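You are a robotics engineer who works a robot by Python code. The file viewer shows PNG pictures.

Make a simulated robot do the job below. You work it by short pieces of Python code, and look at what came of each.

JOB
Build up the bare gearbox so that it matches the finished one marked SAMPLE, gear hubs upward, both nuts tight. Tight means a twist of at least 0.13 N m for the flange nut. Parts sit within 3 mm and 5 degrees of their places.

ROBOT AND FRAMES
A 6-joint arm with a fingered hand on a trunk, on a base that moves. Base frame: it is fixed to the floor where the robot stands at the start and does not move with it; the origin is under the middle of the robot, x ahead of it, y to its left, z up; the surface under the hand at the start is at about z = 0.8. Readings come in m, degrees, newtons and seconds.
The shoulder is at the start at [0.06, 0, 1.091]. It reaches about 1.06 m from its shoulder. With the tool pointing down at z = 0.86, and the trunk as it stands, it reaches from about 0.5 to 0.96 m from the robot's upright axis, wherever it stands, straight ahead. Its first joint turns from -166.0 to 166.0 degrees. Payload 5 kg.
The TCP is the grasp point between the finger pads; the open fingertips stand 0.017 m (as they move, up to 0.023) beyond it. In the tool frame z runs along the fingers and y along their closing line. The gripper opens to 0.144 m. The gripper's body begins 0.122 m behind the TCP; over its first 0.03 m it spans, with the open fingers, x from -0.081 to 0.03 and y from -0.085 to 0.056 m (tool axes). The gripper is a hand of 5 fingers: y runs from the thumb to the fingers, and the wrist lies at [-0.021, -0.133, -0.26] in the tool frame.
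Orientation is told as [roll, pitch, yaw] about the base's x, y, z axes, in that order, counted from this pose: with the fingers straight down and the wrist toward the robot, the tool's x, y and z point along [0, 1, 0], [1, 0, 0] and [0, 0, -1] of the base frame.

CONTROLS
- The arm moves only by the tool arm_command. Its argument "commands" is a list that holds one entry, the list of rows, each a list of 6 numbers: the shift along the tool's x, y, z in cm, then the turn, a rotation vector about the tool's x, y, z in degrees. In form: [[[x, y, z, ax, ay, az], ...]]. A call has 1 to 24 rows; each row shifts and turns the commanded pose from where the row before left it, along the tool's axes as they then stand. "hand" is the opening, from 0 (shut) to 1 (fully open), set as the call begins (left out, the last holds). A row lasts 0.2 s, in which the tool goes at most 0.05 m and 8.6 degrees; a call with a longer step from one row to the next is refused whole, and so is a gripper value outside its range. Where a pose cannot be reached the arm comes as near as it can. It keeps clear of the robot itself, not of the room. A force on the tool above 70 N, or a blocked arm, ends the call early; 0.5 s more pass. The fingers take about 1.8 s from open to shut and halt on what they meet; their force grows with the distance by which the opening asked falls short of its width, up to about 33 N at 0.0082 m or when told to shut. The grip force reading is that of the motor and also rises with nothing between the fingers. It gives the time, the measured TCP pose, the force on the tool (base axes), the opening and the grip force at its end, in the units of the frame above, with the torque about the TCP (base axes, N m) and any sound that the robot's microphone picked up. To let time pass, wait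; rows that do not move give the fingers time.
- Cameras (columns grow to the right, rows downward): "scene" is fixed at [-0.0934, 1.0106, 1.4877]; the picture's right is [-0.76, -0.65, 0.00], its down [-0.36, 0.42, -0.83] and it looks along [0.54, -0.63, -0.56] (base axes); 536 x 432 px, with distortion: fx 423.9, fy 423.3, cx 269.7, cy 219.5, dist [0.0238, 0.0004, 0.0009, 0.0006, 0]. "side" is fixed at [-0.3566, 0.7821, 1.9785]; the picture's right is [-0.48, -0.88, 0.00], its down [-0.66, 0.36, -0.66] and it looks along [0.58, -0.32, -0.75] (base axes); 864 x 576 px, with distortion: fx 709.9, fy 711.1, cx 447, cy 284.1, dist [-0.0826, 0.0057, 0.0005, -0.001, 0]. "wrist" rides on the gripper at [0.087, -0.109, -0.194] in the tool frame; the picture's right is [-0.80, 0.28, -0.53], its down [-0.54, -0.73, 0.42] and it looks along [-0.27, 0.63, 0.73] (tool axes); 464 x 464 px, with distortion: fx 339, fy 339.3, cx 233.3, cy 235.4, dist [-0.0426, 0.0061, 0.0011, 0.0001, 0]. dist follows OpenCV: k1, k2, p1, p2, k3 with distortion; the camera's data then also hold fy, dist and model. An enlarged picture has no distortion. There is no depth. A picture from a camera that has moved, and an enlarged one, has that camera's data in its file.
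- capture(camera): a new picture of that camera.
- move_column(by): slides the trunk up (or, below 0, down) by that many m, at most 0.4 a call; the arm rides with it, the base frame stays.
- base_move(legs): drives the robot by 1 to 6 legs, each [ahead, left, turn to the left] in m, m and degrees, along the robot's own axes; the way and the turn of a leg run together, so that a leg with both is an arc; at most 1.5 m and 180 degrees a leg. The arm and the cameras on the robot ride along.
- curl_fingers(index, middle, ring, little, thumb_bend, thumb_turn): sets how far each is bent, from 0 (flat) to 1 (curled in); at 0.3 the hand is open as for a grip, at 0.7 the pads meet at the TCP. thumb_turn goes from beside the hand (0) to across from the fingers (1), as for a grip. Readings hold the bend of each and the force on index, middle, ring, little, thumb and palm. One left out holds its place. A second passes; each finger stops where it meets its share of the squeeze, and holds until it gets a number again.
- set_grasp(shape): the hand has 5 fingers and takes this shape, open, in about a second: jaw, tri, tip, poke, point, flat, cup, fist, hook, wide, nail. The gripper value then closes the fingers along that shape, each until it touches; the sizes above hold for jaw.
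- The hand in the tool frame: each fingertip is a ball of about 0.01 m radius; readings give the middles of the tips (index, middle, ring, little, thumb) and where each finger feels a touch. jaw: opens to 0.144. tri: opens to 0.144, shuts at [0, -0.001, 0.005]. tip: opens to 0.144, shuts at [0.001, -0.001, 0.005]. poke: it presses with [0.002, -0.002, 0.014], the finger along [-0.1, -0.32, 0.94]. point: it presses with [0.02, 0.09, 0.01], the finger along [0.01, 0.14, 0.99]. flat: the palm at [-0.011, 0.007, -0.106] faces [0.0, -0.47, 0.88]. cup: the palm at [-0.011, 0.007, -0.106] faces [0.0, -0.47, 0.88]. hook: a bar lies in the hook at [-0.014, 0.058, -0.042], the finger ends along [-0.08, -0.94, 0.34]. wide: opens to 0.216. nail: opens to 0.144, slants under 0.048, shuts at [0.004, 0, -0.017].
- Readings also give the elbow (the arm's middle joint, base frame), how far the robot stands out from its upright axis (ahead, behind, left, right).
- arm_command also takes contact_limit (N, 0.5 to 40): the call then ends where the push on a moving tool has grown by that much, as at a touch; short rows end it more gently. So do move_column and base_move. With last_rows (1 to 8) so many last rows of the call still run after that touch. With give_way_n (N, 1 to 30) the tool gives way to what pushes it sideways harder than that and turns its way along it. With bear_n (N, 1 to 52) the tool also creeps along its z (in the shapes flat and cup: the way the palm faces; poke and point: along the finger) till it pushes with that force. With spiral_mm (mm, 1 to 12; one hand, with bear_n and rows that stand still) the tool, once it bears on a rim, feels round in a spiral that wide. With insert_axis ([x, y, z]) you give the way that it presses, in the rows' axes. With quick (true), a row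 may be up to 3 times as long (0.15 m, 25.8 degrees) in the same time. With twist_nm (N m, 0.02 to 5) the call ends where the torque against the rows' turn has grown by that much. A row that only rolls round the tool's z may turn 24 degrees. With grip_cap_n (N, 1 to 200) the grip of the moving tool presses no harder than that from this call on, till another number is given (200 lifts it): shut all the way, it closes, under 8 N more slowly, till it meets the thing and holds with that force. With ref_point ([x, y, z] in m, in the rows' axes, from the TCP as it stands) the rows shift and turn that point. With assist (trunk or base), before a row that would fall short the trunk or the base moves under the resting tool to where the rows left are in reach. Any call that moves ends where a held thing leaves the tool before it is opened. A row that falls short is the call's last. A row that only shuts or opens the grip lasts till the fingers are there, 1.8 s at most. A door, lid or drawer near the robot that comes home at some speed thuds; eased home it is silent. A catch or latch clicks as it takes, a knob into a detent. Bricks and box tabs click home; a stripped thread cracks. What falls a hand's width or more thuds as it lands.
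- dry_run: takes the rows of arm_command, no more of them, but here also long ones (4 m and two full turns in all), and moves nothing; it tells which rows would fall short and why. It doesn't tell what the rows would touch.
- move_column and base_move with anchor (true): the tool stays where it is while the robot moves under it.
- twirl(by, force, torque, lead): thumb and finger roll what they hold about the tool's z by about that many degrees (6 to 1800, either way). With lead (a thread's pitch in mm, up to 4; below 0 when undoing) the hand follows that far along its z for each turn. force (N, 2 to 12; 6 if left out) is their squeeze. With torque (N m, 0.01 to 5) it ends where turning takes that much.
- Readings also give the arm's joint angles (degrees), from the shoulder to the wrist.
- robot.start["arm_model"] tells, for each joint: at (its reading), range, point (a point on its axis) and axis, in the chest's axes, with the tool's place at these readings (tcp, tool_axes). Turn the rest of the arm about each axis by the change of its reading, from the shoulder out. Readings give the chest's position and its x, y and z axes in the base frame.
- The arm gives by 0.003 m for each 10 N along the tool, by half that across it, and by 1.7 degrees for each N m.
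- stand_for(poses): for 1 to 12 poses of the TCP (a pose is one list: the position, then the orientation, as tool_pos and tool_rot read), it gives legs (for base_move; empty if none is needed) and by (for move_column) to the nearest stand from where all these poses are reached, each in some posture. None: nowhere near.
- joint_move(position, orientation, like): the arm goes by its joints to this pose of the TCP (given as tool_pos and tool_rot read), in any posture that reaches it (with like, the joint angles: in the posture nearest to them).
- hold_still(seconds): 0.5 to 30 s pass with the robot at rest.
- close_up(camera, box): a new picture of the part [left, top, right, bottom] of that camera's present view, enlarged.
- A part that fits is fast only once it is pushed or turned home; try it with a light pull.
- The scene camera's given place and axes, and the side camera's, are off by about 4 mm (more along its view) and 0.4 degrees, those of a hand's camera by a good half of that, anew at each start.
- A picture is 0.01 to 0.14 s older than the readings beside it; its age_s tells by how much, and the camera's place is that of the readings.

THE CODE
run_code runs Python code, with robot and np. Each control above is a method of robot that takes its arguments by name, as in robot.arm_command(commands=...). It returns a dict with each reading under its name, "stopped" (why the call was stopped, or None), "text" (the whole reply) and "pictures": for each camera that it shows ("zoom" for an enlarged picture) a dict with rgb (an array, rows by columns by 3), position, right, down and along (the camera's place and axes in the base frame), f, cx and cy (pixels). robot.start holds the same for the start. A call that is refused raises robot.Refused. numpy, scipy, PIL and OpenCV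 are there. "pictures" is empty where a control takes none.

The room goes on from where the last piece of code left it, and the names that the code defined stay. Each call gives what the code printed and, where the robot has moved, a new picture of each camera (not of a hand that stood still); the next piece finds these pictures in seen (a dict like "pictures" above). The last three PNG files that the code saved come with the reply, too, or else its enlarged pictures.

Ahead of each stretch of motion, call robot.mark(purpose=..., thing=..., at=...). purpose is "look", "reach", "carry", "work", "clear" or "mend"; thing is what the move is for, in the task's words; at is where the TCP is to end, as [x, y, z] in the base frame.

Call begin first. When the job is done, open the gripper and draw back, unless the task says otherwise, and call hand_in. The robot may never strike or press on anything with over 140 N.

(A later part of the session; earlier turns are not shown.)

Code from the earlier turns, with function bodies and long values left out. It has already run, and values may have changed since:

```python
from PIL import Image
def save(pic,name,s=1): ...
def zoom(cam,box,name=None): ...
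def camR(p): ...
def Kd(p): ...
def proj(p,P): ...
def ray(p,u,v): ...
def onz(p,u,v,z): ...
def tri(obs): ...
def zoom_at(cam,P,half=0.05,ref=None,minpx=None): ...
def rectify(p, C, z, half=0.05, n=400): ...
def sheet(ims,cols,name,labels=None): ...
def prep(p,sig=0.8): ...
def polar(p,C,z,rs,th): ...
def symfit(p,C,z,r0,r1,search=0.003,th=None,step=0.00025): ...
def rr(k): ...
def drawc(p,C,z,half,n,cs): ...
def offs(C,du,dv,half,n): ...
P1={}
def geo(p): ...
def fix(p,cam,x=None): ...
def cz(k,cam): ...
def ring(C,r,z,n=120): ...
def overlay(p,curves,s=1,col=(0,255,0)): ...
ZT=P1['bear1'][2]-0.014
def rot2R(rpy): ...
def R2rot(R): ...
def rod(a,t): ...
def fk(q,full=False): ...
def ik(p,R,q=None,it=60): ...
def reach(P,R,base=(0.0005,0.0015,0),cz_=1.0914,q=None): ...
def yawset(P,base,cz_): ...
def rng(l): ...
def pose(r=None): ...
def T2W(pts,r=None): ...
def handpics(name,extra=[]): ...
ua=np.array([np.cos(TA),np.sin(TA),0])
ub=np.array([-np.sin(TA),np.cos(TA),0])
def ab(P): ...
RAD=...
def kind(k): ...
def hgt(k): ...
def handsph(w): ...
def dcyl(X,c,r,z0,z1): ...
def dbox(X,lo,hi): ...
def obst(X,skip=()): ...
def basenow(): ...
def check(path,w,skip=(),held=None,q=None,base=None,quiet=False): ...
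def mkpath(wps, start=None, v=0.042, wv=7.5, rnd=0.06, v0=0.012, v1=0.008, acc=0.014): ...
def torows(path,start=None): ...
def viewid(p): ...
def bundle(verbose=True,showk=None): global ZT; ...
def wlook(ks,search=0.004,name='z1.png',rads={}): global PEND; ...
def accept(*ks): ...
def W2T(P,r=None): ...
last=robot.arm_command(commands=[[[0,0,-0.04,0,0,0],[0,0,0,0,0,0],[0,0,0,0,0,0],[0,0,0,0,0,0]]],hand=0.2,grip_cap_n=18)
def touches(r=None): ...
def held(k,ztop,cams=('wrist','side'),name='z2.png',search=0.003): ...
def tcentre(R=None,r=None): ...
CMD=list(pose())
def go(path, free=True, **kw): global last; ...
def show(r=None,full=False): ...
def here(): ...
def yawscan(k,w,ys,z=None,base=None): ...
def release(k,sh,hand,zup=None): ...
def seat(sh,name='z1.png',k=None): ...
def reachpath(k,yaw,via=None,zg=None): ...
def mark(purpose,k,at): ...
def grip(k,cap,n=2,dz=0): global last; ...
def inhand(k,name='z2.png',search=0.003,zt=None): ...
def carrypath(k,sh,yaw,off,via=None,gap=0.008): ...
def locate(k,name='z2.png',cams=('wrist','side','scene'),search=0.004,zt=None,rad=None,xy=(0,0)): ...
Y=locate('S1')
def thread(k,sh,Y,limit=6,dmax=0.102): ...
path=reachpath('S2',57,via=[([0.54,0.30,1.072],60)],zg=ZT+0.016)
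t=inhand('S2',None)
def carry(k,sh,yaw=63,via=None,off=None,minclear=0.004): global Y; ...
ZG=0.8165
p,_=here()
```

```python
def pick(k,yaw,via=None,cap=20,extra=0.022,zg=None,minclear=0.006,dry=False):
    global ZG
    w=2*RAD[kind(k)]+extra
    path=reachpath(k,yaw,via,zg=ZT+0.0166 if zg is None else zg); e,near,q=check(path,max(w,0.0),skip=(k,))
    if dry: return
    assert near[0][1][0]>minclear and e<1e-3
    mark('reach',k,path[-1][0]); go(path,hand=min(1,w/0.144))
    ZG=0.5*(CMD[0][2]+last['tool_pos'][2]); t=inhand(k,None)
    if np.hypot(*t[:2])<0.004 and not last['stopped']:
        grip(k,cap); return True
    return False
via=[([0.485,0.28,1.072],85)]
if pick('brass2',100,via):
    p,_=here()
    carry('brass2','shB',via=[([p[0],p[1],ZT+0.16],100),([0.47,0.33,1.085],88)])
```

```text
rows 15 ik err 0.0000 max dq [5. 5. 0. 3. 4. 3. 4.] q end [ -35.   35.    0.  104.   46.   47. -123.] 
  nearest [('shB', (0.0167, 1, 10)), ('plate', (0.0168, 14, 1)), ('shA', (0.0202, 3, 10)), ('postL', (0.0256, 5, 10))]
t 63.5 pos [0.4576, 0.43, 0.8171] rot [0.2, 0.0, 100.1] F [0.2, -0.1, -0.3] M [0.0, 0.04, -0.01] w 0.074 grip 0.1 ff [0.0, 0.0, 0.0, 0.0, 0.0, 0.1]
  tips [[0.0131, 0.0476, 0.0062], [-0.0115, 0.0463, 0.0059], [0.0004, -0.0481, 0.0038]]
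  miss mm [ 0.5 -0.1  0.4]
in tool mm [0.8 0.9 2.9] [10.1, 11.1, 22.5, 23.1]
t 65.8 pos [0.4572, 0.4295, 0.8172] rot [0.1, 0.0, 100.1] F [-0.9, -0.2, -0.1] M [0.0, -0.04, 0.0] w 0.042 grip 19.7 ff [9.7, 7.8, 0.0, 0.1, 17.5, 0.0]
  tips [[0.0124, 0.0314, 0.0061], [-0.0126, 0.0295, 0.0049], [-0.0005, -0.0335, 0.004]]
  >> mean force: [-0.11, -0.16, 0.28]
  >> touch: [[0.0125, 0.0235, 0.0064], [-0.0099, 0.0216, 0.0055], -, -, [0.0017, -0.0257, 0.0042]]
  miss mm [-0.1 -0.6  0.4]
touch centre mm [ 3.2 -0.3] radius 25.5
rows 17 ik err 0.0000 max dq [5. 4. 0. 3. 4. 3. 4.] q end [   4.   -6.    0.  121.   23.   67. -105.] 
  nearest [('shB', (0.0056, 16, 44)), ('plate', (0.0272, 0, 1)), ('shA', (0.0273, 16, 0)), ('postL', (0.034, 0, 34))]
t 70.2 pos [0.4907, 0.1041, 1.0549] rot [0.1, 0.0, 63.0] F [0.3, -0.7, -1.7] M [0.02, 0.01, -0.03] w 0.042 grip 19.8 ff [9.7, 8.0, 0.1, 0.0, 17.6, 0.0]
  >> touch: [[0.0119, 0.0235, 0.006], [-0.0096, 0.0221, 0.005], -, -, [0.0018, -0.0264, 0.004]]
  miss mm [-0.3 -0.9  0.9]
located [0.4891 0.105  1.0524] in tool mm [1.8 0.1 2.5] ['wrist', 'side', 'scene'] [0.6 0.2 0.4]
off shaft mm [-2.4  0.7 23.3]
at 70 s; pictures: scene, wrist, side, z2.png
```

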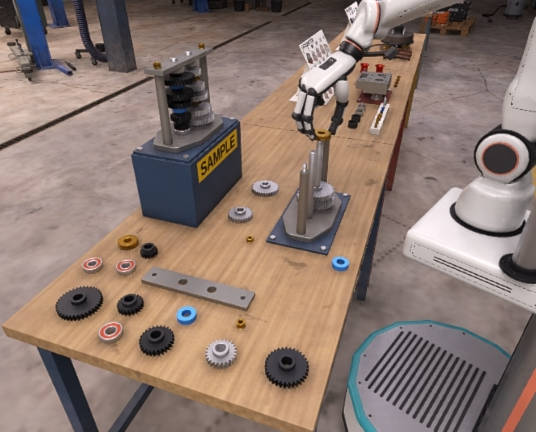

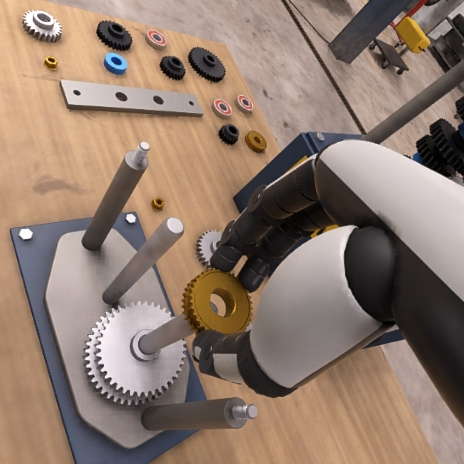

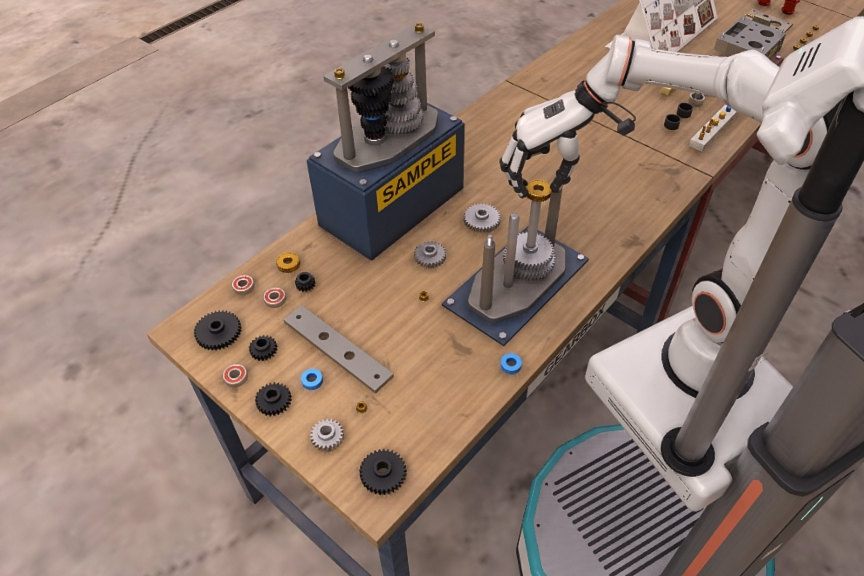

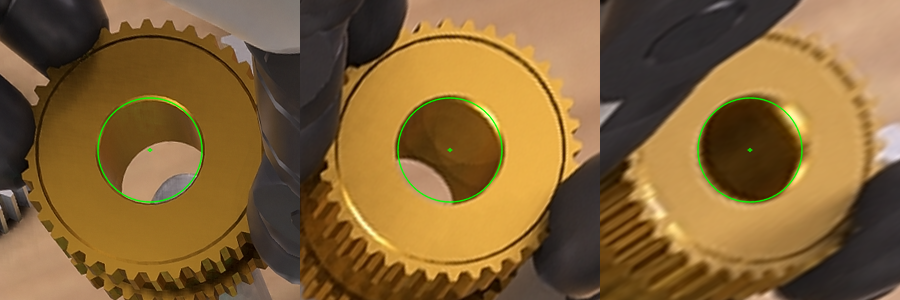

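```python
if thread('brass2','shB',Y):
    release('brass2','shB',0.77); seat('shB')
    yawscan('S3',0.111,range(-60,130,10)); print(); yawscan('S4',0.096,range(-60,130,10))
```

```text
rows 10 ik err 0.0000 max dq [0. 2. 0. 1. 3. 2. 3.] q end [   3.    5.    0.  129.   40.   51. -118.] 
  nearest [('shA', (0.0164, 9, 4)), ('postR', (0.0173, 9, 19)), ('gbase', (0.0825, 9, 5)), ('postL', (0.0856, 7, 2))]
t 75.8 pos [0.4942, 0.1044, 0.9267] rot [0.2, 0.0, 63.0] F [0.3, 0.7, -1.0] M [0.01, 0.03, 0.0] w 0.0425 grip 20.4 ff [11.4, 8.7, 0.0, 0.0, 18.1, 0.1]
  >> touch: [[0.011, 0.0243, 0.0052], [-0.0093, 0.0217, 0.0051], -, -, [0.0017, -0.0258, 0.0037]]
  miss mm [ 0.9  0.4 -0.4]
left to slide mm 20.7
t 79.2 pos [0.4927, 0.1041, 1.0602] rot [0.0, -0.1, 63.0] F [0.1, 0.1, 0.2] M [0.02, 0.04, -0.03] w 0.1114 grip 0.0 ff [0.1, 0.0, 0.0, 0.0, 0.0, 0.0]
  tips [[0.0122, 0.0649, 0.0063], [-0.0133, 0.0647, 0.0059], [0.0001, -0.067, 0.0041]]
  miss mm [-0.6  0.1  1.1]
-60 err 0.0000 [-21.  41.   0.  93. -66.  61.  99.] [('sample', 0.0096), ('S4', 0.062)]
-50 err 0.0000 [-20.  38.   0.  98. -68.  52.  97.] [('sample', 0.0317), ('shA', 0.056)]
-40 err 0.0000 [-19.  36.   0. 102. -70.  43.  95.] [('sample', 0.044), ('shB', 0.0445)]
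-30 err 0.0000 [-17.  34.   0. 106. -73.  34.  93.] [('shB', 0.0293), ('sample', 0.0355)]
-20 err 0.0000 [-15.  32.   0. 108. -76.  25.  91.] [('shB', 0.0168), ('sample', 0.0287)]
-10 err 0.0000 [-12.  31.   0. 110. -78.  16.  87.] [('shB', 0.0111), ('sample', 0.0237)]
0 err 0.0000 [-10.  31.   0. 110. -73.   7.  77.] [('shB', 0.0147), ('postR', 0.0149)]
10 err 0.0000 [ -7.  31.   0. 110.  42.   3. -45.] [('postR', 0.0056), ('sample', 0.0196)]
20 err 0.0000 [ -5.  32.   0. 109.  67.  11. -84.] [('postR', 0.0062), ('sample', 0.0207)]
30 err 0.0000 [ -2.  33.   0. 106.  63.  20. -95.] [('postR', 0.0164), ('sample', 0.0196)]
40 err 0.0000 [  -0.   35.    0.  103.   56.   29. -102.] [('sample', 0.0204), ('shB', 0.0213)]
50 err 0.0000 [   1.   38.    0.   99.   49.   38. -109.] [('postR', 0.0196), ('sample', 0.0232)]
60 err 0.0000 [   2.   40.    0.   94.   42.   47. -116.] [('postR', 0.0091), ('sample', 0.0218)]
70 err 0.0000 [   2.   43.    0.   88.   35.   56. -122.] [('postR', 0.0137), ('sample', 0.0175)]
80 err 0.0000 [   3.   46.    0.   83.   28.   65. -129.] [('sample', 0.0152), ('postR', 0.0303)]
90 err 0.0000 [   2.   50.    0.   76.   22.   74. -136.] [('sample', 0.0151), ('postR', 0.0524)]
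100 err 0.0000 [   2.   54.    0.   70.   15.   84. -144.] [('sample', 0.0172), ('S4', 0.0553)]
110 err 0.0000 [   1.   57.    0.   63.    7.   93. -152.] [('sample', 0.0203), ('S4', 0.0555)]
120 err 0.0000 [  -0.   61.    0.   55.   -0.  102. -161.] [('sample', 0.0098), ('S4', 0.0551)]

-60 err 0.0000 [-37.  46.   0.  83. -63.  75. 100.] [('sample', 0.0032), ('S3', 0.0532)]
-50 err 0.0000 [-37.  43.   0.  89. -64.  66.  99.] [('sample', 0.0266), ('nut2', 0.0483)]
-40 err 0.0000 [-36.  40.   0.  94. -66.  57.  97.] [('sample', 0.0307), ('nut2', 0.045)]
-30 err 0.0000 [-35.  37.   0.  99. -69.  48.  96.] [('sample', 0.0227), ('nut2', 0.0448)]
-20 err 0.0000 [-34.  35.   0. 103. -71.  39.  94.] [('sample', 0.0164), ('postL', 0.0338)]
-10 err 0.0000 [-32.  34.   0. 106. -74.  30.  91.] [('sample', 0.0117), ('postL', 0.0226)]
0 err 0.0000 [-29.  32.   0. 108. -76.  21.  88.] [('sample', 0.0089), ('postL', 0.02)]
10 err 0.0000 [-27.  32.   0. 109. -75.  12.  82.] [('sample', 0.0081), ('shA', 0.0187)]
20 err 0.0000 [-24.  32.   0. 109. -49.   4.  51.] [('sample', 0.0093), ('shA', 0.0144)]
30 err 0.0000 [-21.  32.   0. 108.  59.   7. -69.] [('sample', 0.0081), ('shA', 0.0194)]
40 err 0.0000 [-19.  33.   0. 106.  64.  15. -88.] [('sample', 0.0087), ('postL', 0.0301)]
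50 err 0.0000 [-17.  35.   0. 104.  59.  24. -97.] [('sample', 0.0113), ('postL', 0.0297)]
60 err 0.0000 [ -15.   37.    0.  100.   52.   34. -104.] [('sample', 0.0066), ('shA', 0.0294)]
70 err 0.0000 [ -14.   39.    0.   95.   45.   43. -111.] [('sample', 0.0023), ('shA', 0.0263)]
80 err 0.0000 [ -13.   42.    0.   90.   39.   52. -118.] [('sample', 0.0), ('shA', 0.0361)]
90 err 0.0000 [ -13.   45.    0.   85.   32.   61. -125.] [('sample', -0.0001), ('shB', 0.0499)]
100 err 0.0000 [ -13.   49.    0.   78.   25.   70. -132.] [('sample', 0.002), ('nut2', 0.0575)]
110 err 0.0000 [ -13.   52.    0.   72.   18.   79. -139.] [('sample', 0.0051), ('nut2', 0.0489)]
120 err 0.0000 [ -14.   56.    0.   65.   11.   89. -147.] [('sample', -0.0075), ('nut2', 0.0427)]
at 79 s; pictures: scene, wrist, side, z1.png
```

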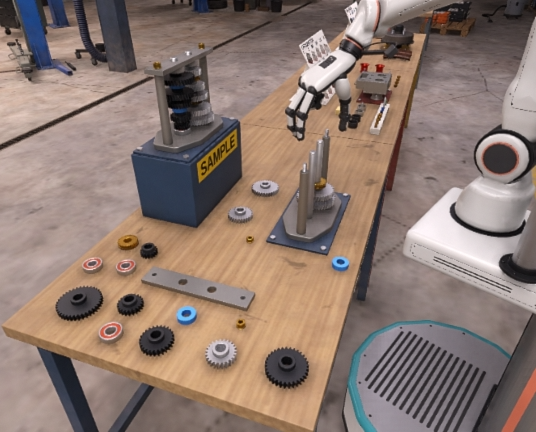

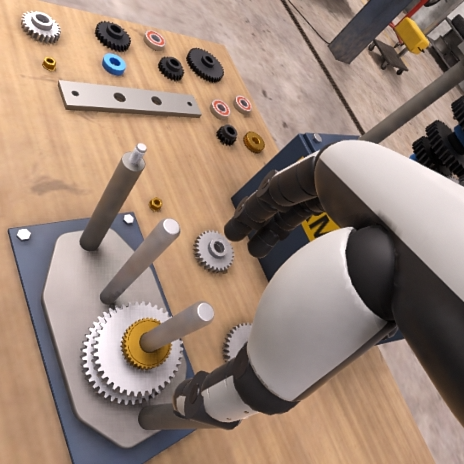

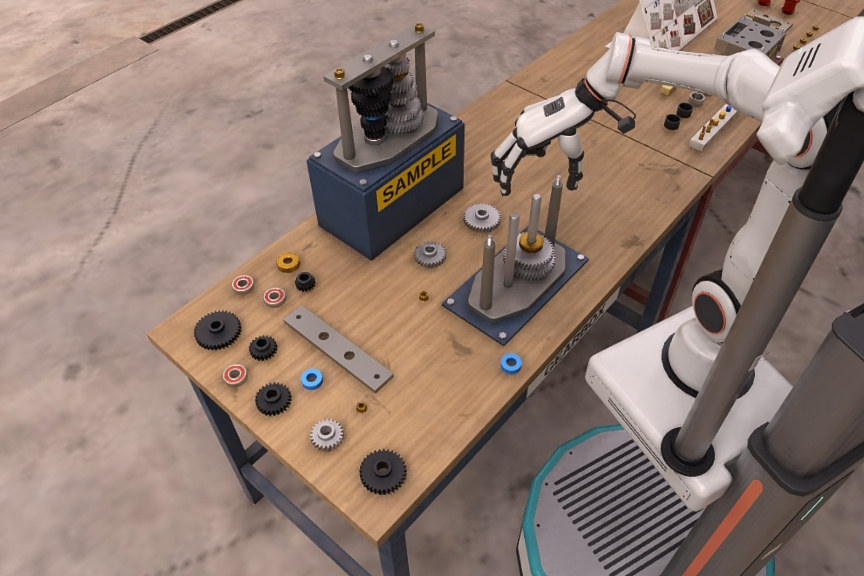

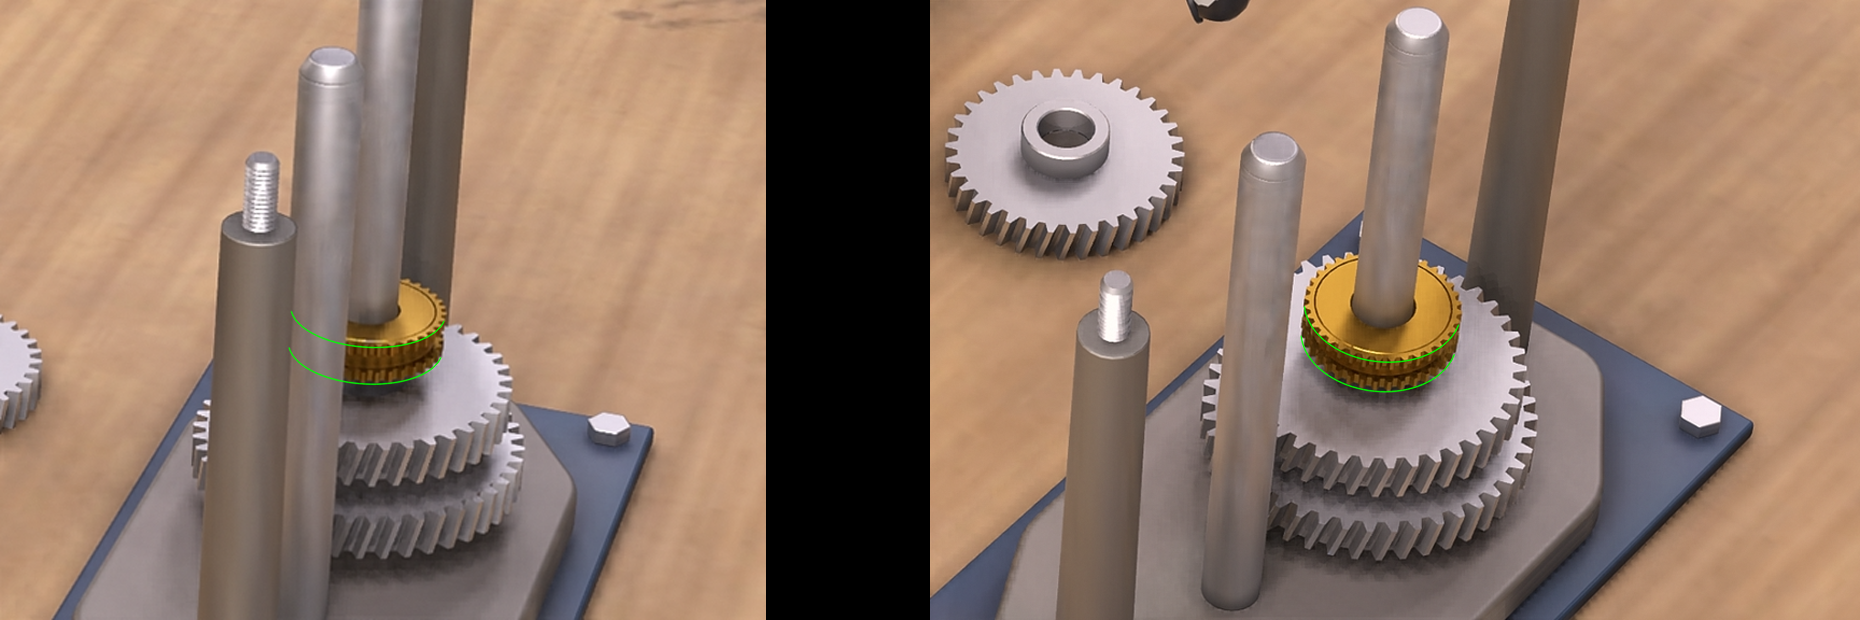

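```python
def modelpics(name,w=None):
    H=handsph(last['gripper_width'] if w is None else w); ims=[]
    for cam in ('scene','side'):
        p=fix(zoom_at(cam,T2W([0,-0.04,-0.12])[0],0.19),cam); cv=[]
        for s in H:
            c=T2W(s[:3])[0]; a=np.linspace(0,2*np.pi,30); cv.append(c+s[3]*(np.outer(np.cos(a),p['right'])+np.outer(np.sin(a),p['down'])))
        sc=850/p['rgb'].shape[0]; im=overlay(p,cv,sc); x=im.shape[1]//2; ims.append(im[:,x-450:x+450])
    sheet(ims,2,name)
modelpics('z1.png')
s=ab((P1['sA']+P1['sB'])/2); print('sample centre',s,'S3',ab(P1['S3']),'S4',ab(P1['S4']))
def abz(a,b,z): return a*ua+b*ub+np.array([0,0,z])
cv=[]
for z in (ZT,ZT+0.2): cv.append(np.array([abz(s[0]+i*0.092,s[1]+j*0.168,z) for i,j in ((1,1),(-1,1),(-1,-1),(1,-1))]))
ims=[]
for cam in ('scene','side'):
    p=fix(zoom_at(cam,abz(s[0]-0.09,s[1],0.9),0.2),cam); ims.append(overlay(p,cv,700/p['rgb'].shape[0]))
sheet(ims,2,'z2.png')
```

```text
sample centre [ 0.8768 -0.0392] S3 [ 0.6812 -0.1437] S4 [0.6964 0.028 ]
at 79 s; pictures: z1.png
```

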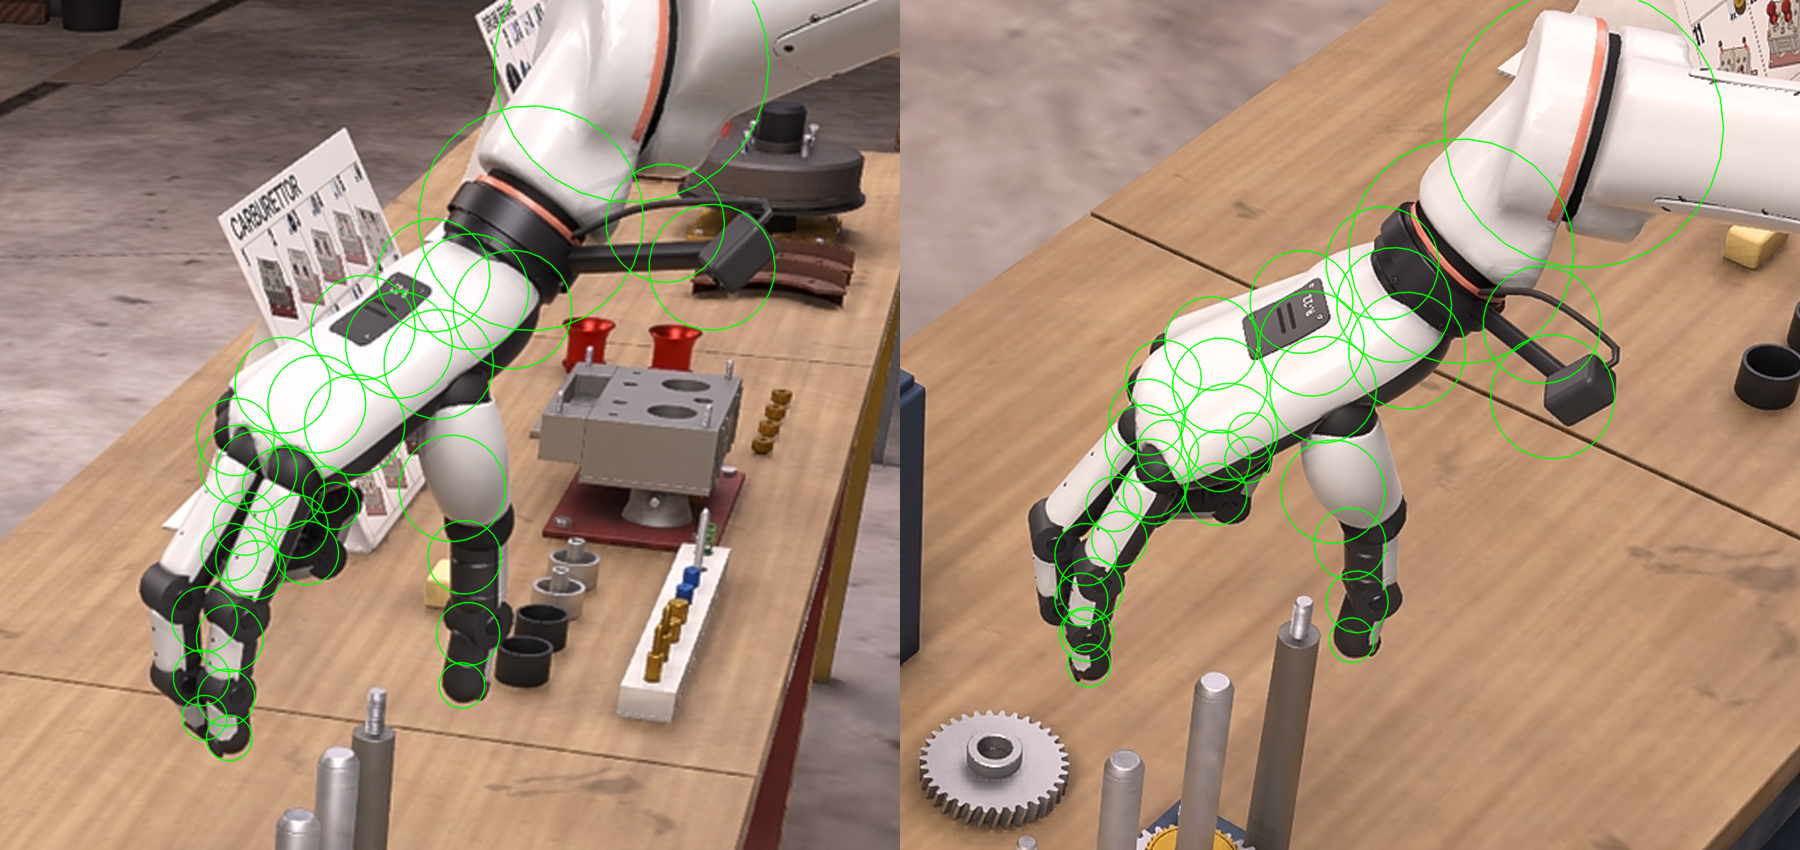

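```python
pp={}
for cam in ('scene','side'):
    p=fix(zoom_at(cam,T2W([0,-0.04,-0.12])[0],0.19),cam); sc=850/p['rgb'].shape[0]; x0=int(round(p['rgb'].shape[1]*sc))//2-450
    pp[cam]=(p,sc,x0)
def t2(a,b):
    o=[(pp[c][0],(u+pp[c][2]+0.5)/pp[c][1]-0.5,(v+0.5)/pp[c][1]-0.5) for c,(u,v) in (('scene',a),('side',b))]
    X,r=tri(o); return W2T(X).round(4),r.round(4)
print('mid PIP',t2((170,593),(157,528)),'mid DIP',t2((180,672),(160,600)),'idx PIP',t2((238,624),(193,578)),'thumb MCP',t2((480,522),(475,523)),'thumb IP',t2((478,627),(470,598)))
im=Image.open('z2.png'); print(im.size); im.resize((im.width*3//4,im.height*3//4)).save('z3.png')
```

```text
mid PIP (array([-0.0193,  0.0821, -0.0517]), array([0.0005, 0.0005])) mid DIP (array([-0.0082,  0.0802, -0.0172]), array([0.0014, 0.0014])) idx PIP (array([ 0.0166,  0.0668, -0.0484]), array([0.0012, 0.0012])) thumb MCP (array([ 0.0078, -0.0635, -0.0738]), array([0.0021, 0.0021])) thumb IP (array([ 0.0026, -0.0703, -0.022 ]), array([0.0004, 0.0004]))
(2100, 700)
at 79 s; pictures: z3.png
```

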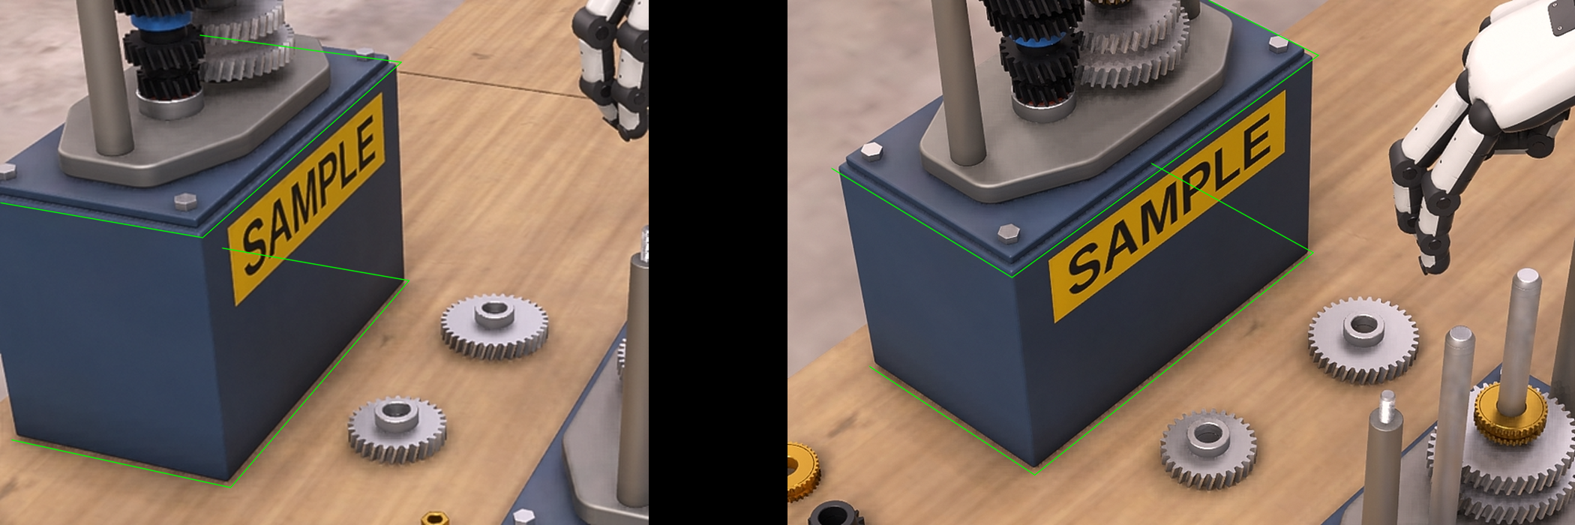

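```python
_hs=handsph
def handsph(w):
    H=_hs(w); h=w/2+0.01
    H[6]=(-0.012,0.78*h+0.027,-0.017,0.013); H[7]=(-0.018,0.5*h+0.049,-0.051,0.015); H[8]=(-0.017,0.25*h+0.047,-0.078,0.013)
    H[2,2]=-0.048; H[11,1]-=0.004; H[12]=(0.008,-0.45*h-0.033,-0.07,0.017); H[13,1]-=0.008
    return H
_ob=obst
def obst(X,skip=()):
    D=_ob(X,skip); s=ab((P1['sA']+P1['sB'])/2)
    D['sample']=np.minimum(dbox(X,[s[0]-0.089,s[1]-0.165,0],[s[0]+0.089,s[1]+0.165,ZT+0.225]),dbox(X,[s[0]-0.058,s[1]-0.138,0],[s[0]+0.058,s[1]+0.138,ZT+0.437]))
    return D
X=P1['S3']
via=[([0.61,0.10,1.072],85)]
if pick('S3',100,via,cap=28):
    p,_=here()
    carry('S3','shB',via=[([p[0],p[1],ZT+0.16],100),([0.63,0.105,1.085],88)])
```

```text
rows 13 ik err 0.0000 max dq [ 0.  9.  0. 10.  3.  7.  7.] q end [   2.   54.    0.   70.   15.   83. -144.] 
  nearest [('postR', (0.0177, 1, 10)), ('sample', (0.0202, 12, 21)), ('shA', (0.0399, 0, 0)), ('shB', (0.0465, 0, 10))]
t 82.1 pos [0.6884, 0.1065, 0.8164] rot [0.0, -0.5, 100.3] F [-1.1, -0.3, 4.8] M [0.33, -0.01, 0.04] w 0.1112 grip 0.0 ff [0.1, 4.9, 0.1, 0.0, 0.1, 0.0]
  tips [[0.0122, 0.0649, 0.0063], [-0.0133, 0.0647, 0.0059], [0.0001, -0.067, 0.0041]]
  >> touch: [-, [-0.0169, 0.0662, 0.0167], -, -, -]
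  miss mm [ 0.2  1.3 -0.3]
in tool mm [ 0.4  0.6 -8.6] [10.1, 10.9, 15.9, 16.7]
t 83.2 pos [0.6889, 0.1069, 0.8162] rot [-0.1, -0.1, 100.2] F [0.0, 0.7, 3.9] M [0.04, -0.03, 0.03] w 0.0773 grip 27.3 ff [3.5, 5.9, 0.0, 0.0, 8.8, 0.1]
  tips [[0.0122, 0.0487, 0.0052], [-0.012, 0.0485, 0.0054], [0.0004, -0.0505, 0.0038]]
  >> mean force: [-0.36, 0.73, 4.8]
  >> touch: [[0.0115, 0.0419, 0.0061], [-0.013, 0.0435, 0.0111], -, -, [0.0026, -0.0449, 0.008]]
  miss mm [ 0.6  1.2 -0.4]
touch centre mm [-3.6 -0.4] radius 44.9
rows 14 ik err 0.0000 max dq [ 0.  9.  0. 11.  4.  7.  7.] q end [   3.   -6.    0.  121.   23.   66. -105.] 
  nearest [('sample', (0.02, 2, 21)), ('shB', (0.0206, 13, 44)), ('shA', (0.0207, 13, 37)), ('postR', (0.029, 13, 45))]
t 86.5 pos [0.4906, 0.1042, 1.0529] rot [-0.2, 0.4, 62.9] F [0.2, -0.7, -7.1] M [0.01, -0.01, -0.02] w 0.0726 grip 27.9 ff [13.6, 13.9, 0.1, 0.0, 27.2, 0.1]
  >> touch: [[0.0108, 0.0406, 0.0063], [-0.0115, 0.0405, 0.0054], -, -, [0.0016, -0.0413, 0.0039]]
  miss mm [-0.4 -0.8 -0.6]
located [0.4897 0.1068 1.0622] in tool mm [ 1.9  1.9 -9.3] ['wrist', 'side', 'scene'] [1.4 0.3 0.5]
off shaft mm [-1.8  2.5 33.1]
at 86 s; pictures: scene, wrist, side, z2.png
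```

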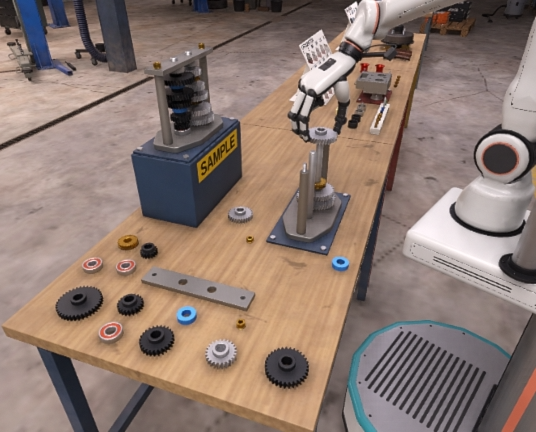

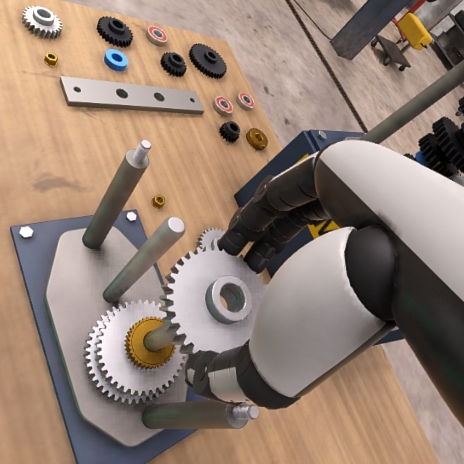

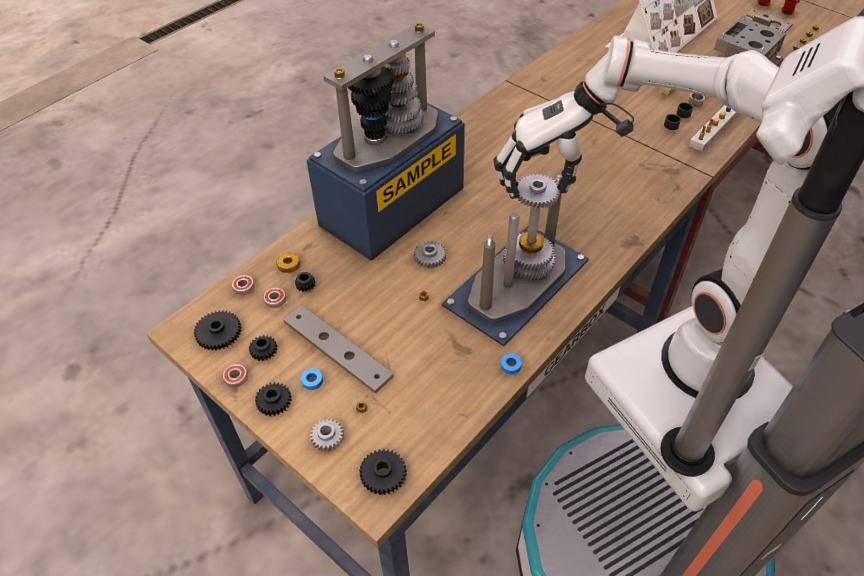

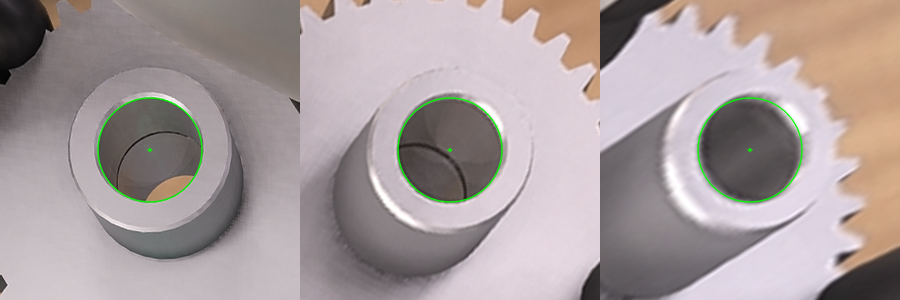

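```python
_grip=grip
def grip(k,cap,n=4,dz=0): _grip(k,cap,n,dz)
OFF=np.array([0.001,0,0])
if thread('S3','shB',Y):
    release('S3','shB',0.70); seat('shB')
    pick('S4',110.6,[([0.585,0.21,1.072],100)],dry=True)
```

```text
rows 10 ik err 0.0000 max dq [0. 2. 0. 1. 3. 2. 2.] q end [   4.    4.    0.  129.   39.   51. -118.] 
  nearest [('postR', (0.0156, 9, 19)), ('shA', (0.0167, 9, 4)), ('gbase', (0.0823, 9, 0)), ('postL', (0.0827, 7, 2))]
t 92.0 pos [0.4922, 0.1034, 0.9272] rot [-0.1, 0.2, 62.9] F [-0.3, 1.2, -5.5] M [0.02, 0.0, 0.04] w 0.072 grip 28.2 ff [14.3, 13.8, 0.0, 0.1, 26.4, 0.0]
  >> touch: [[0.0112, 0.0416, 0.0056], [-0.012, 0.0398, 0.0057], -, -, [0.0011, -0.0409, 0.004]]
  miss mm [-0.4  1.2  0.1]
left to slide mm 7.0
t 95.1 pos [0.4928, 0.1027, 1.0588] rot [-0.2, 0.1, 62.9] F [0.4, 0.6, -0.4] M [-0.02, -0.02, -0.01] w 0.1026 grip 0.0 ff [0.1, 0.1, 0.1, 0.1, 0.0, 0.0]
  tips [[0.0132, 0.0609, 0.0058], [-0.0133, 0.0606, 0.0059], [0.0003, -0.0615, 0.0038]]
  miss mm [ 0.2  0.5 -0.3]
rows 15 ik err 0.0000 max dq [2. 7. 0. 8. 3. 5. 5.] q end [ -13.   53.    0.   71.   18.   80. -140.] 
  nearest [('sample', (0.0074, 12, 30)), ('shB', (0.0216, 2, 10)), ('shA', (0.0318, 0, 0)), ('postR', (0.0365, 1, 10))]
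at 95 s; pictures: scene, wrist, side, z1.png
```

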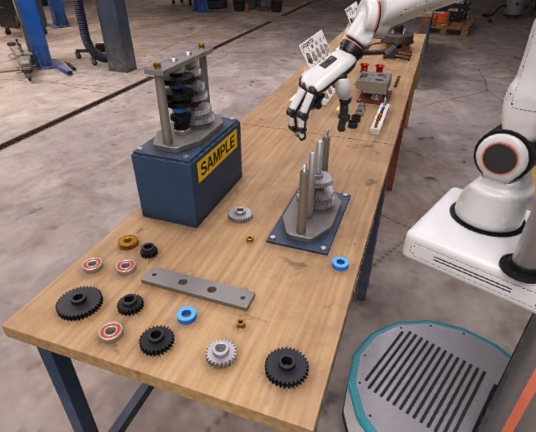

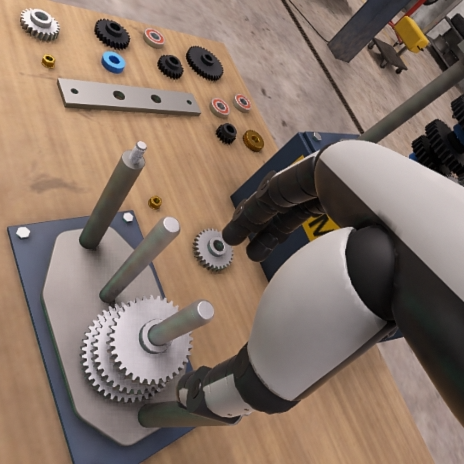

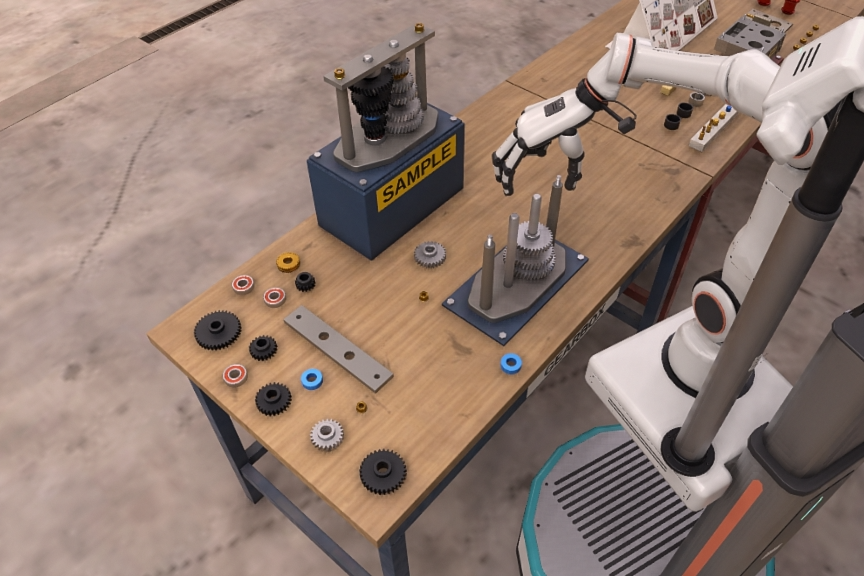

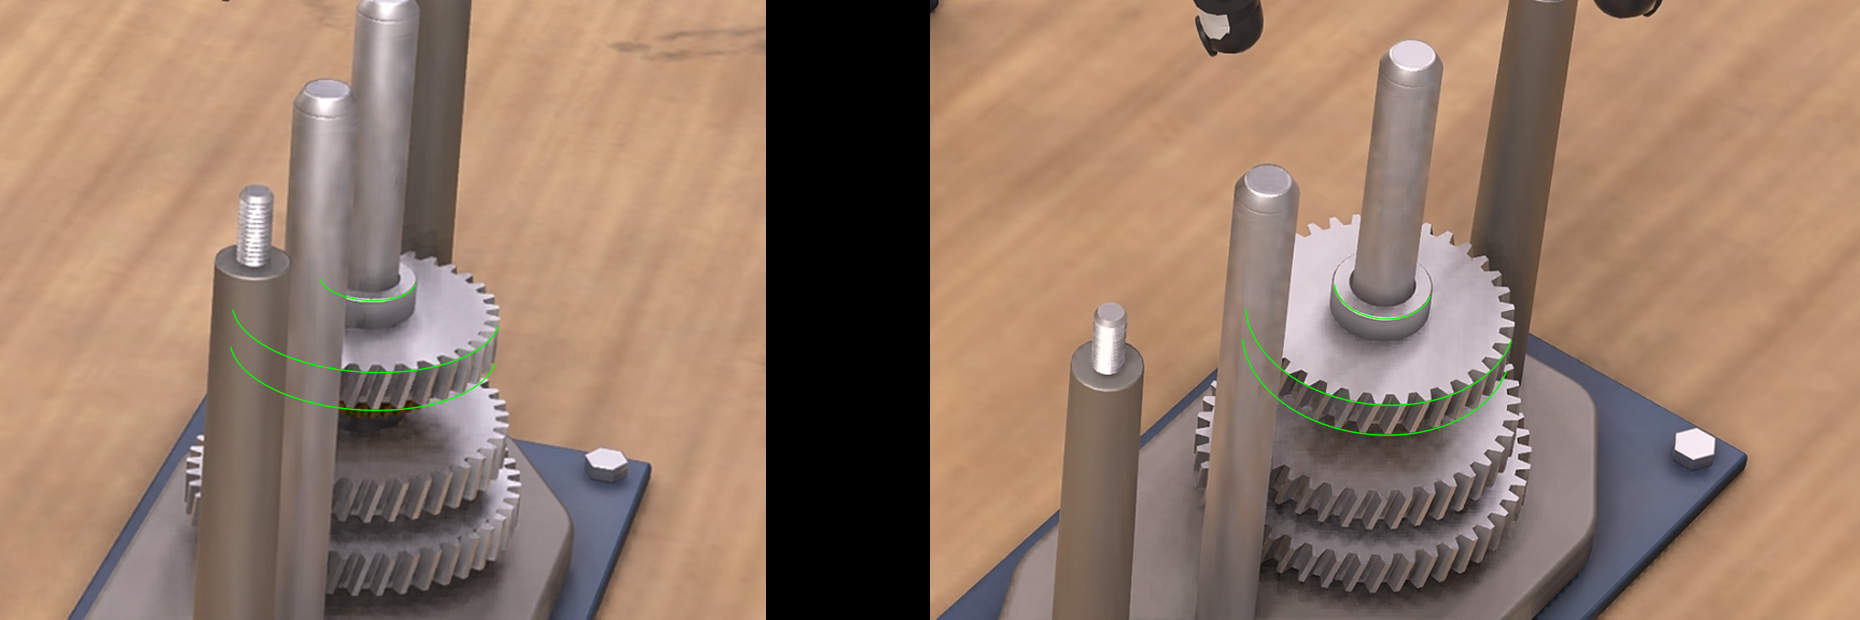

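```python
if pick('S4',109,[([0.585,0.21,1.072],100)],cap=26):
    p,_=here()
    carry('S4','shB',via=[([p[0]-0.008,p[1]-0.003,ZT+0.16],108),([0.595,0.225,1.085],92)],off=OFF)
```

```text
rows 15 ik err 0.0000 max dq [2. 7. 0. 8. 3. 5. 5.] q end [ -13.   52.    0.   73.   19.   78. -138.] 
  nearest [('sample', (0.0086, 14, 21)), ('shB', (0.0216, 2, 10)), ('shA', (0.0318, 0, 0)), ('postR', (0.0365, 1, 10))]
t 98.3 pos [0.6413, 0.2737, 0.8168] rot [0.2, -0.1, 109.1] F [0.5, -0.1, 1.4] M [0.08, 0.02, 0.03] w 0.0963 grip 0.1 ff [0.0, 1.1, 0.0, 0.0, 0.0, 0.0]
  tips [[0.0119, 0.0586, 0.0059], [-0.0131, 0.0568, 0.0056], [-0.0001, -0.0589, 0.0038]]
  >> touch: [-, [-0.0189, 0.0567, 0.0173], -, -, -]
  miss mm [-0.7  2.5  0.1]
in tool mm [ 0.8 -2.4 -8.3] [10.3, 16.5]
t 99.8 pos [0.6415, 0.2736, 0.8168] rot [0.2, 0.0, 109.0] F [-0.6, 0.9, 2.2] M [0.08, 0.04, 0.02] w 0.0577 grip 26.2 ff [14.1, 13.0, 0.0, 0.0, 26.1, 0.0]
  tips [[0.0125, 0.0381, 0.0056], [-0.0135, 0.0388, 0.0057], [-0.0003, -0.0422, 0.0038]]
  >> mean force: [-0.07, 0.37, 1.34]
  >> touch: [[0.0102, 0.0323, 0.007], [-0.0108, 0.0316, 0.0053], -, -, [0.0007, -0.0357, 0.0049]]
  miss mm [-0.3  1.5  0.1]
touch centre mm [ 0.8 -1.1] radius 34.6
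rows 15 ik err 0.0000 max dq [3. 7. 0. 8. 2. 4. 5.] q end [   4.   -7.    0.  121.   23.   67. -105.] 
  nearest [('sample', (0.0087, 0, 21)), ('shB', (0.0138, 14, 35)), ('shA', (0.0268, 14, 0)), ('postR', (0.0348, 14, 45))]
t 103.3 pos [0.4915, 0.104, 1.0533] rot [0.2, 0.1, 63.1] F [-0.1, -0.5, -4.4] M [0.0, 0.01, 0.0] w 0.0567 grip 25.5 ff [13.1, 12.6, 0.0, 0.0, 25.2, 0.0]
  >> touch: [[0.0101, 0.0305, 0.0061], [-0.009, 0.0321, 0.0066], -, -, [0.0003, -0.0352, 0.0037]]
  miss mm [-0.9  0.2 -0.5]
located [0.4903 0.1029 1.0614] in tool mm [ 0.6 -1.5 -8.1] ['wrist', 'side', 'scene'] [0.4 0.2 0.3]
off shaft mm [-1.3 -1.3 32.3]
at 103 s; pictures: scene, wrist, side, z2.png
```

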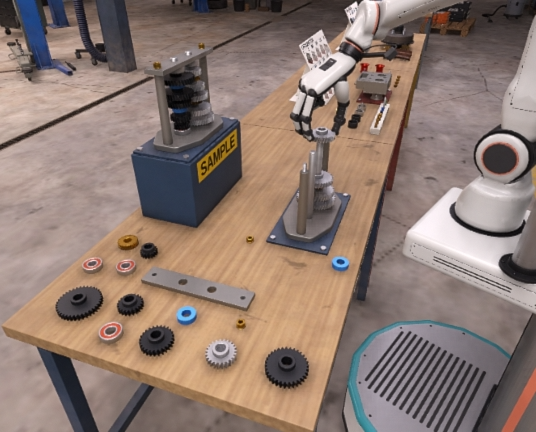

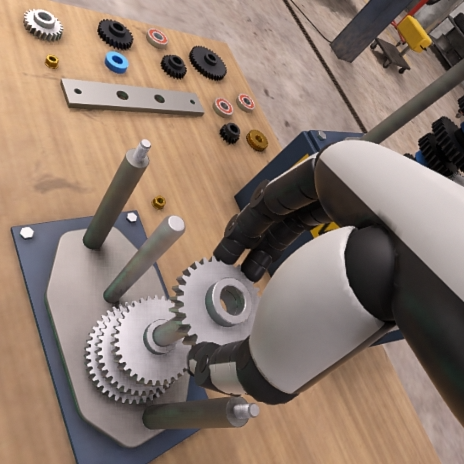

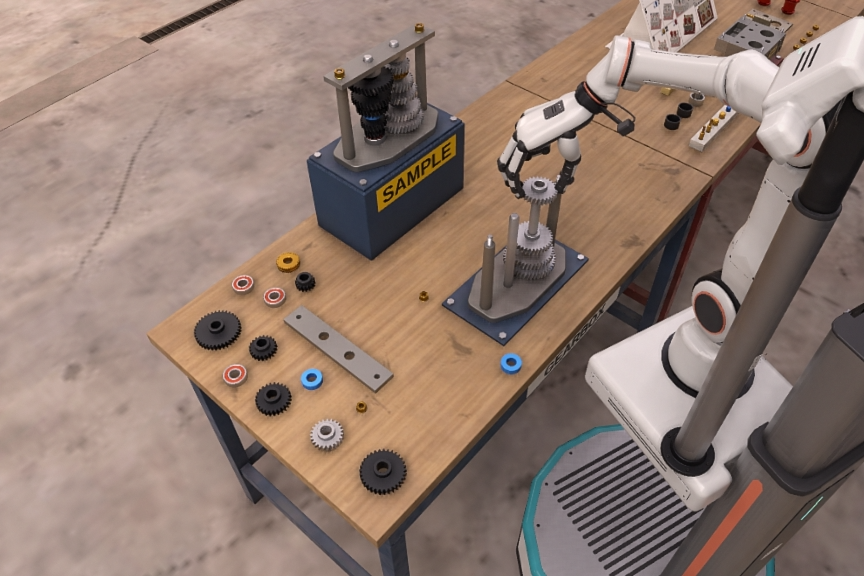

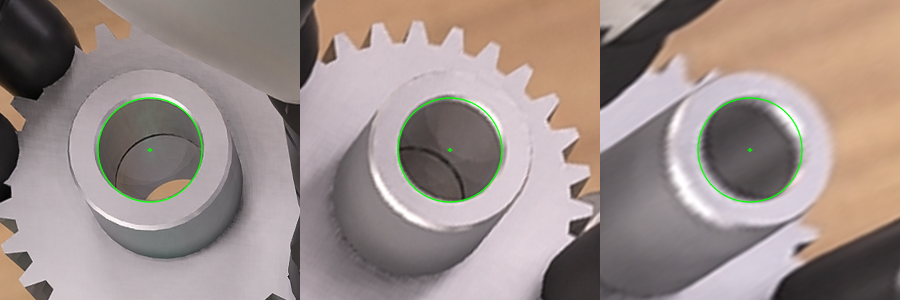

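```python
if thread('S4','shB',Y):
    release('S4','shB',0.62); seat('shB')
def feas(P,base,czz,ys,k=None,w=0.07,zs=(0.0175,0.15),lo=22,hi=143,j6=18,clear=0.012,skip=()):
    ok=[]
    for y in ys:
        e,near,q=check([(np.array([P[0],P[1],ZT+zz]),rot2R([0,0,y])) for zz in zs[::-1]],w,skip=(k,)+tuple(skip),quiet=True,base=(base,czz),q=np.array([-20,20,0,110,30,50,-110.]) if y>base[2]+np.degrees(np.arctan2(P[1]-base[1],P[0]-base[0]))-base[2] else np.array([-20,20,0,110,-60,50,90.]))
        if e<1e-3 and lo<q[3]<hi and q[5]>j6 and abs(q[6])<162 and near[0][1][0]>clear: ok.append(y)
    return ok
rest=['bear1','bear2','bear3','K1','K2','K3','K4','K5','blue1','blue2','brass1','S5']
for (a,b,h) in ((0.03,0.30,20.6),(0.05,0.22,20.6),(0.07,0.12,20.6)):
    c=abz(a,b,0); base=(c[0],c[1],h); print('stand',a,b,h)
    for k in rest:
        print('  ',k,rng(feas(P1[k],base,1.0914,range(-100,170,10),k,2*RAD[kind(k)]+0.022)))
    print('   shA',rng(feas(P1['shA'],base,1.0914,range(40,90,10),zs=(0.127,0.27),clear=-1)),'postR',rng(feas(P1['postR'],base,1.0914,range(-100,170,10),zs=(0.23,0.27),clear=-1)))
```

```text
rows 9 ik err 0.0000 max dq [0. 2. 0. 1. 3. 2. 2.] q end [   3.    2.    0.  128.   36.   53. -116.] 
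  nearest [('shA', (0.0194, 8, 2)), ('postR', (0.0235, 8, 19)), ('postL', (0.0824, 8, 2)), ('gbase', (0.1027, 8, 5))]
t 108.1 pos [0.4928, 0.1044, 0.946] rot [0.2, 0.1, 63.1] F [0.7, 0.3, -3.1] M [0.04, -0.02, -0.01] w 0.0567 grip 25.5 ff [13.3, 14.0, 0.0, 0.0, 25.7, 0.0]
  >> touch: [[0.0114, 0.0314, 0.006], [-0.0088, 0.0309, 0.0042], -, -, [0.0019, -0.0359, 0.0035]]
  miss mm [-0.5 -0.9 -1.3]
left to slide mm -0.3
t 111.1 pos [0.4922, 0.105, 1.0582] rot [-0.2, -0.2, 62.9] F [-1.0, 0.5, 1.0] M [-0.01, 0.0, 0.03] w 0.091 grip 0.1 ff [0.1, 0.1, 0.0, 0.0, 0.0, 0.1]
  tips [[0.0124, 0.0536, 0.006], [-0.0126, 0.0551, 0.0061], [0.0003, -0.056, 0.0052]]
  miss mm [-1.1 -0.3 -0.9]
stand 0.03 0.3 20.6
   bear1 [(-20, 10)]
   bear2 [(-30, -10)]
   bear3 [(-10, 10), (60, 80)]
   K1 -
   K2 [(-30, -10)]
   K3 [(-40, 0), (60, 60), (130, 150)]
   K4 [(-100, -20), (110, 140)]
   K5 [(-30, 20), (60, 80)]
   blue1 [(-20, 10)]
   blue2 [(-100, -100), (70, 70)]
   brass1 [(-40, -30)]
   S5 [(-100, -100), (-40, 20), (70, 100), (120, 150)]
   shA [(40, 80)] postR [(-100, 80)]
stand 0.05 0.22 20.6
   bear1 [(-20, 10), (60, 60)]
   bear2 [(-30, -10)]
   bear3 [(-10, 10), (60, 80)]
   K1 -
   K2 [(-30, -10)]
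   K3 [(-40, 0), (130, 150)]
   K4 [(-100, 0), (100, 160)]
   K5 [(-20, 20), (60, 80)]
   blue1 [(-20, 10)]
   blue2 -
   brass1 [(-40, -30)]
   S5 [(-100, -100), (-40, 30), (80, 100), (120, 160)]
   shA [(40, 80)] postR [(-100, 80)]
stand 0.07 0.12 20.6
   bear1 [(-10, 10), (60, 60)]
   bear2 [(-30, -10)]
   bear3 [(-10, 10), (60, 80)]
   K1 -
   K2 [(-30, -10)]
   K3 [(-40, 0), (130, 160)]
   K4 [(-100, 50), (90, 160)]
   K5 [(-10, 20), (60, 80)]
   blue1 [(-20, 20), (160, 160)]
   blue2 [(-100, -100)]
   brass1 [(-40, -30)]
   S5 [(-100, -100), (-40, 40), (90, 100), (120, 160)]
   shA [(40, 80)] postR [(-100, 90)]
at 111 s; pictures: scene, wrist, side, z1.png
```

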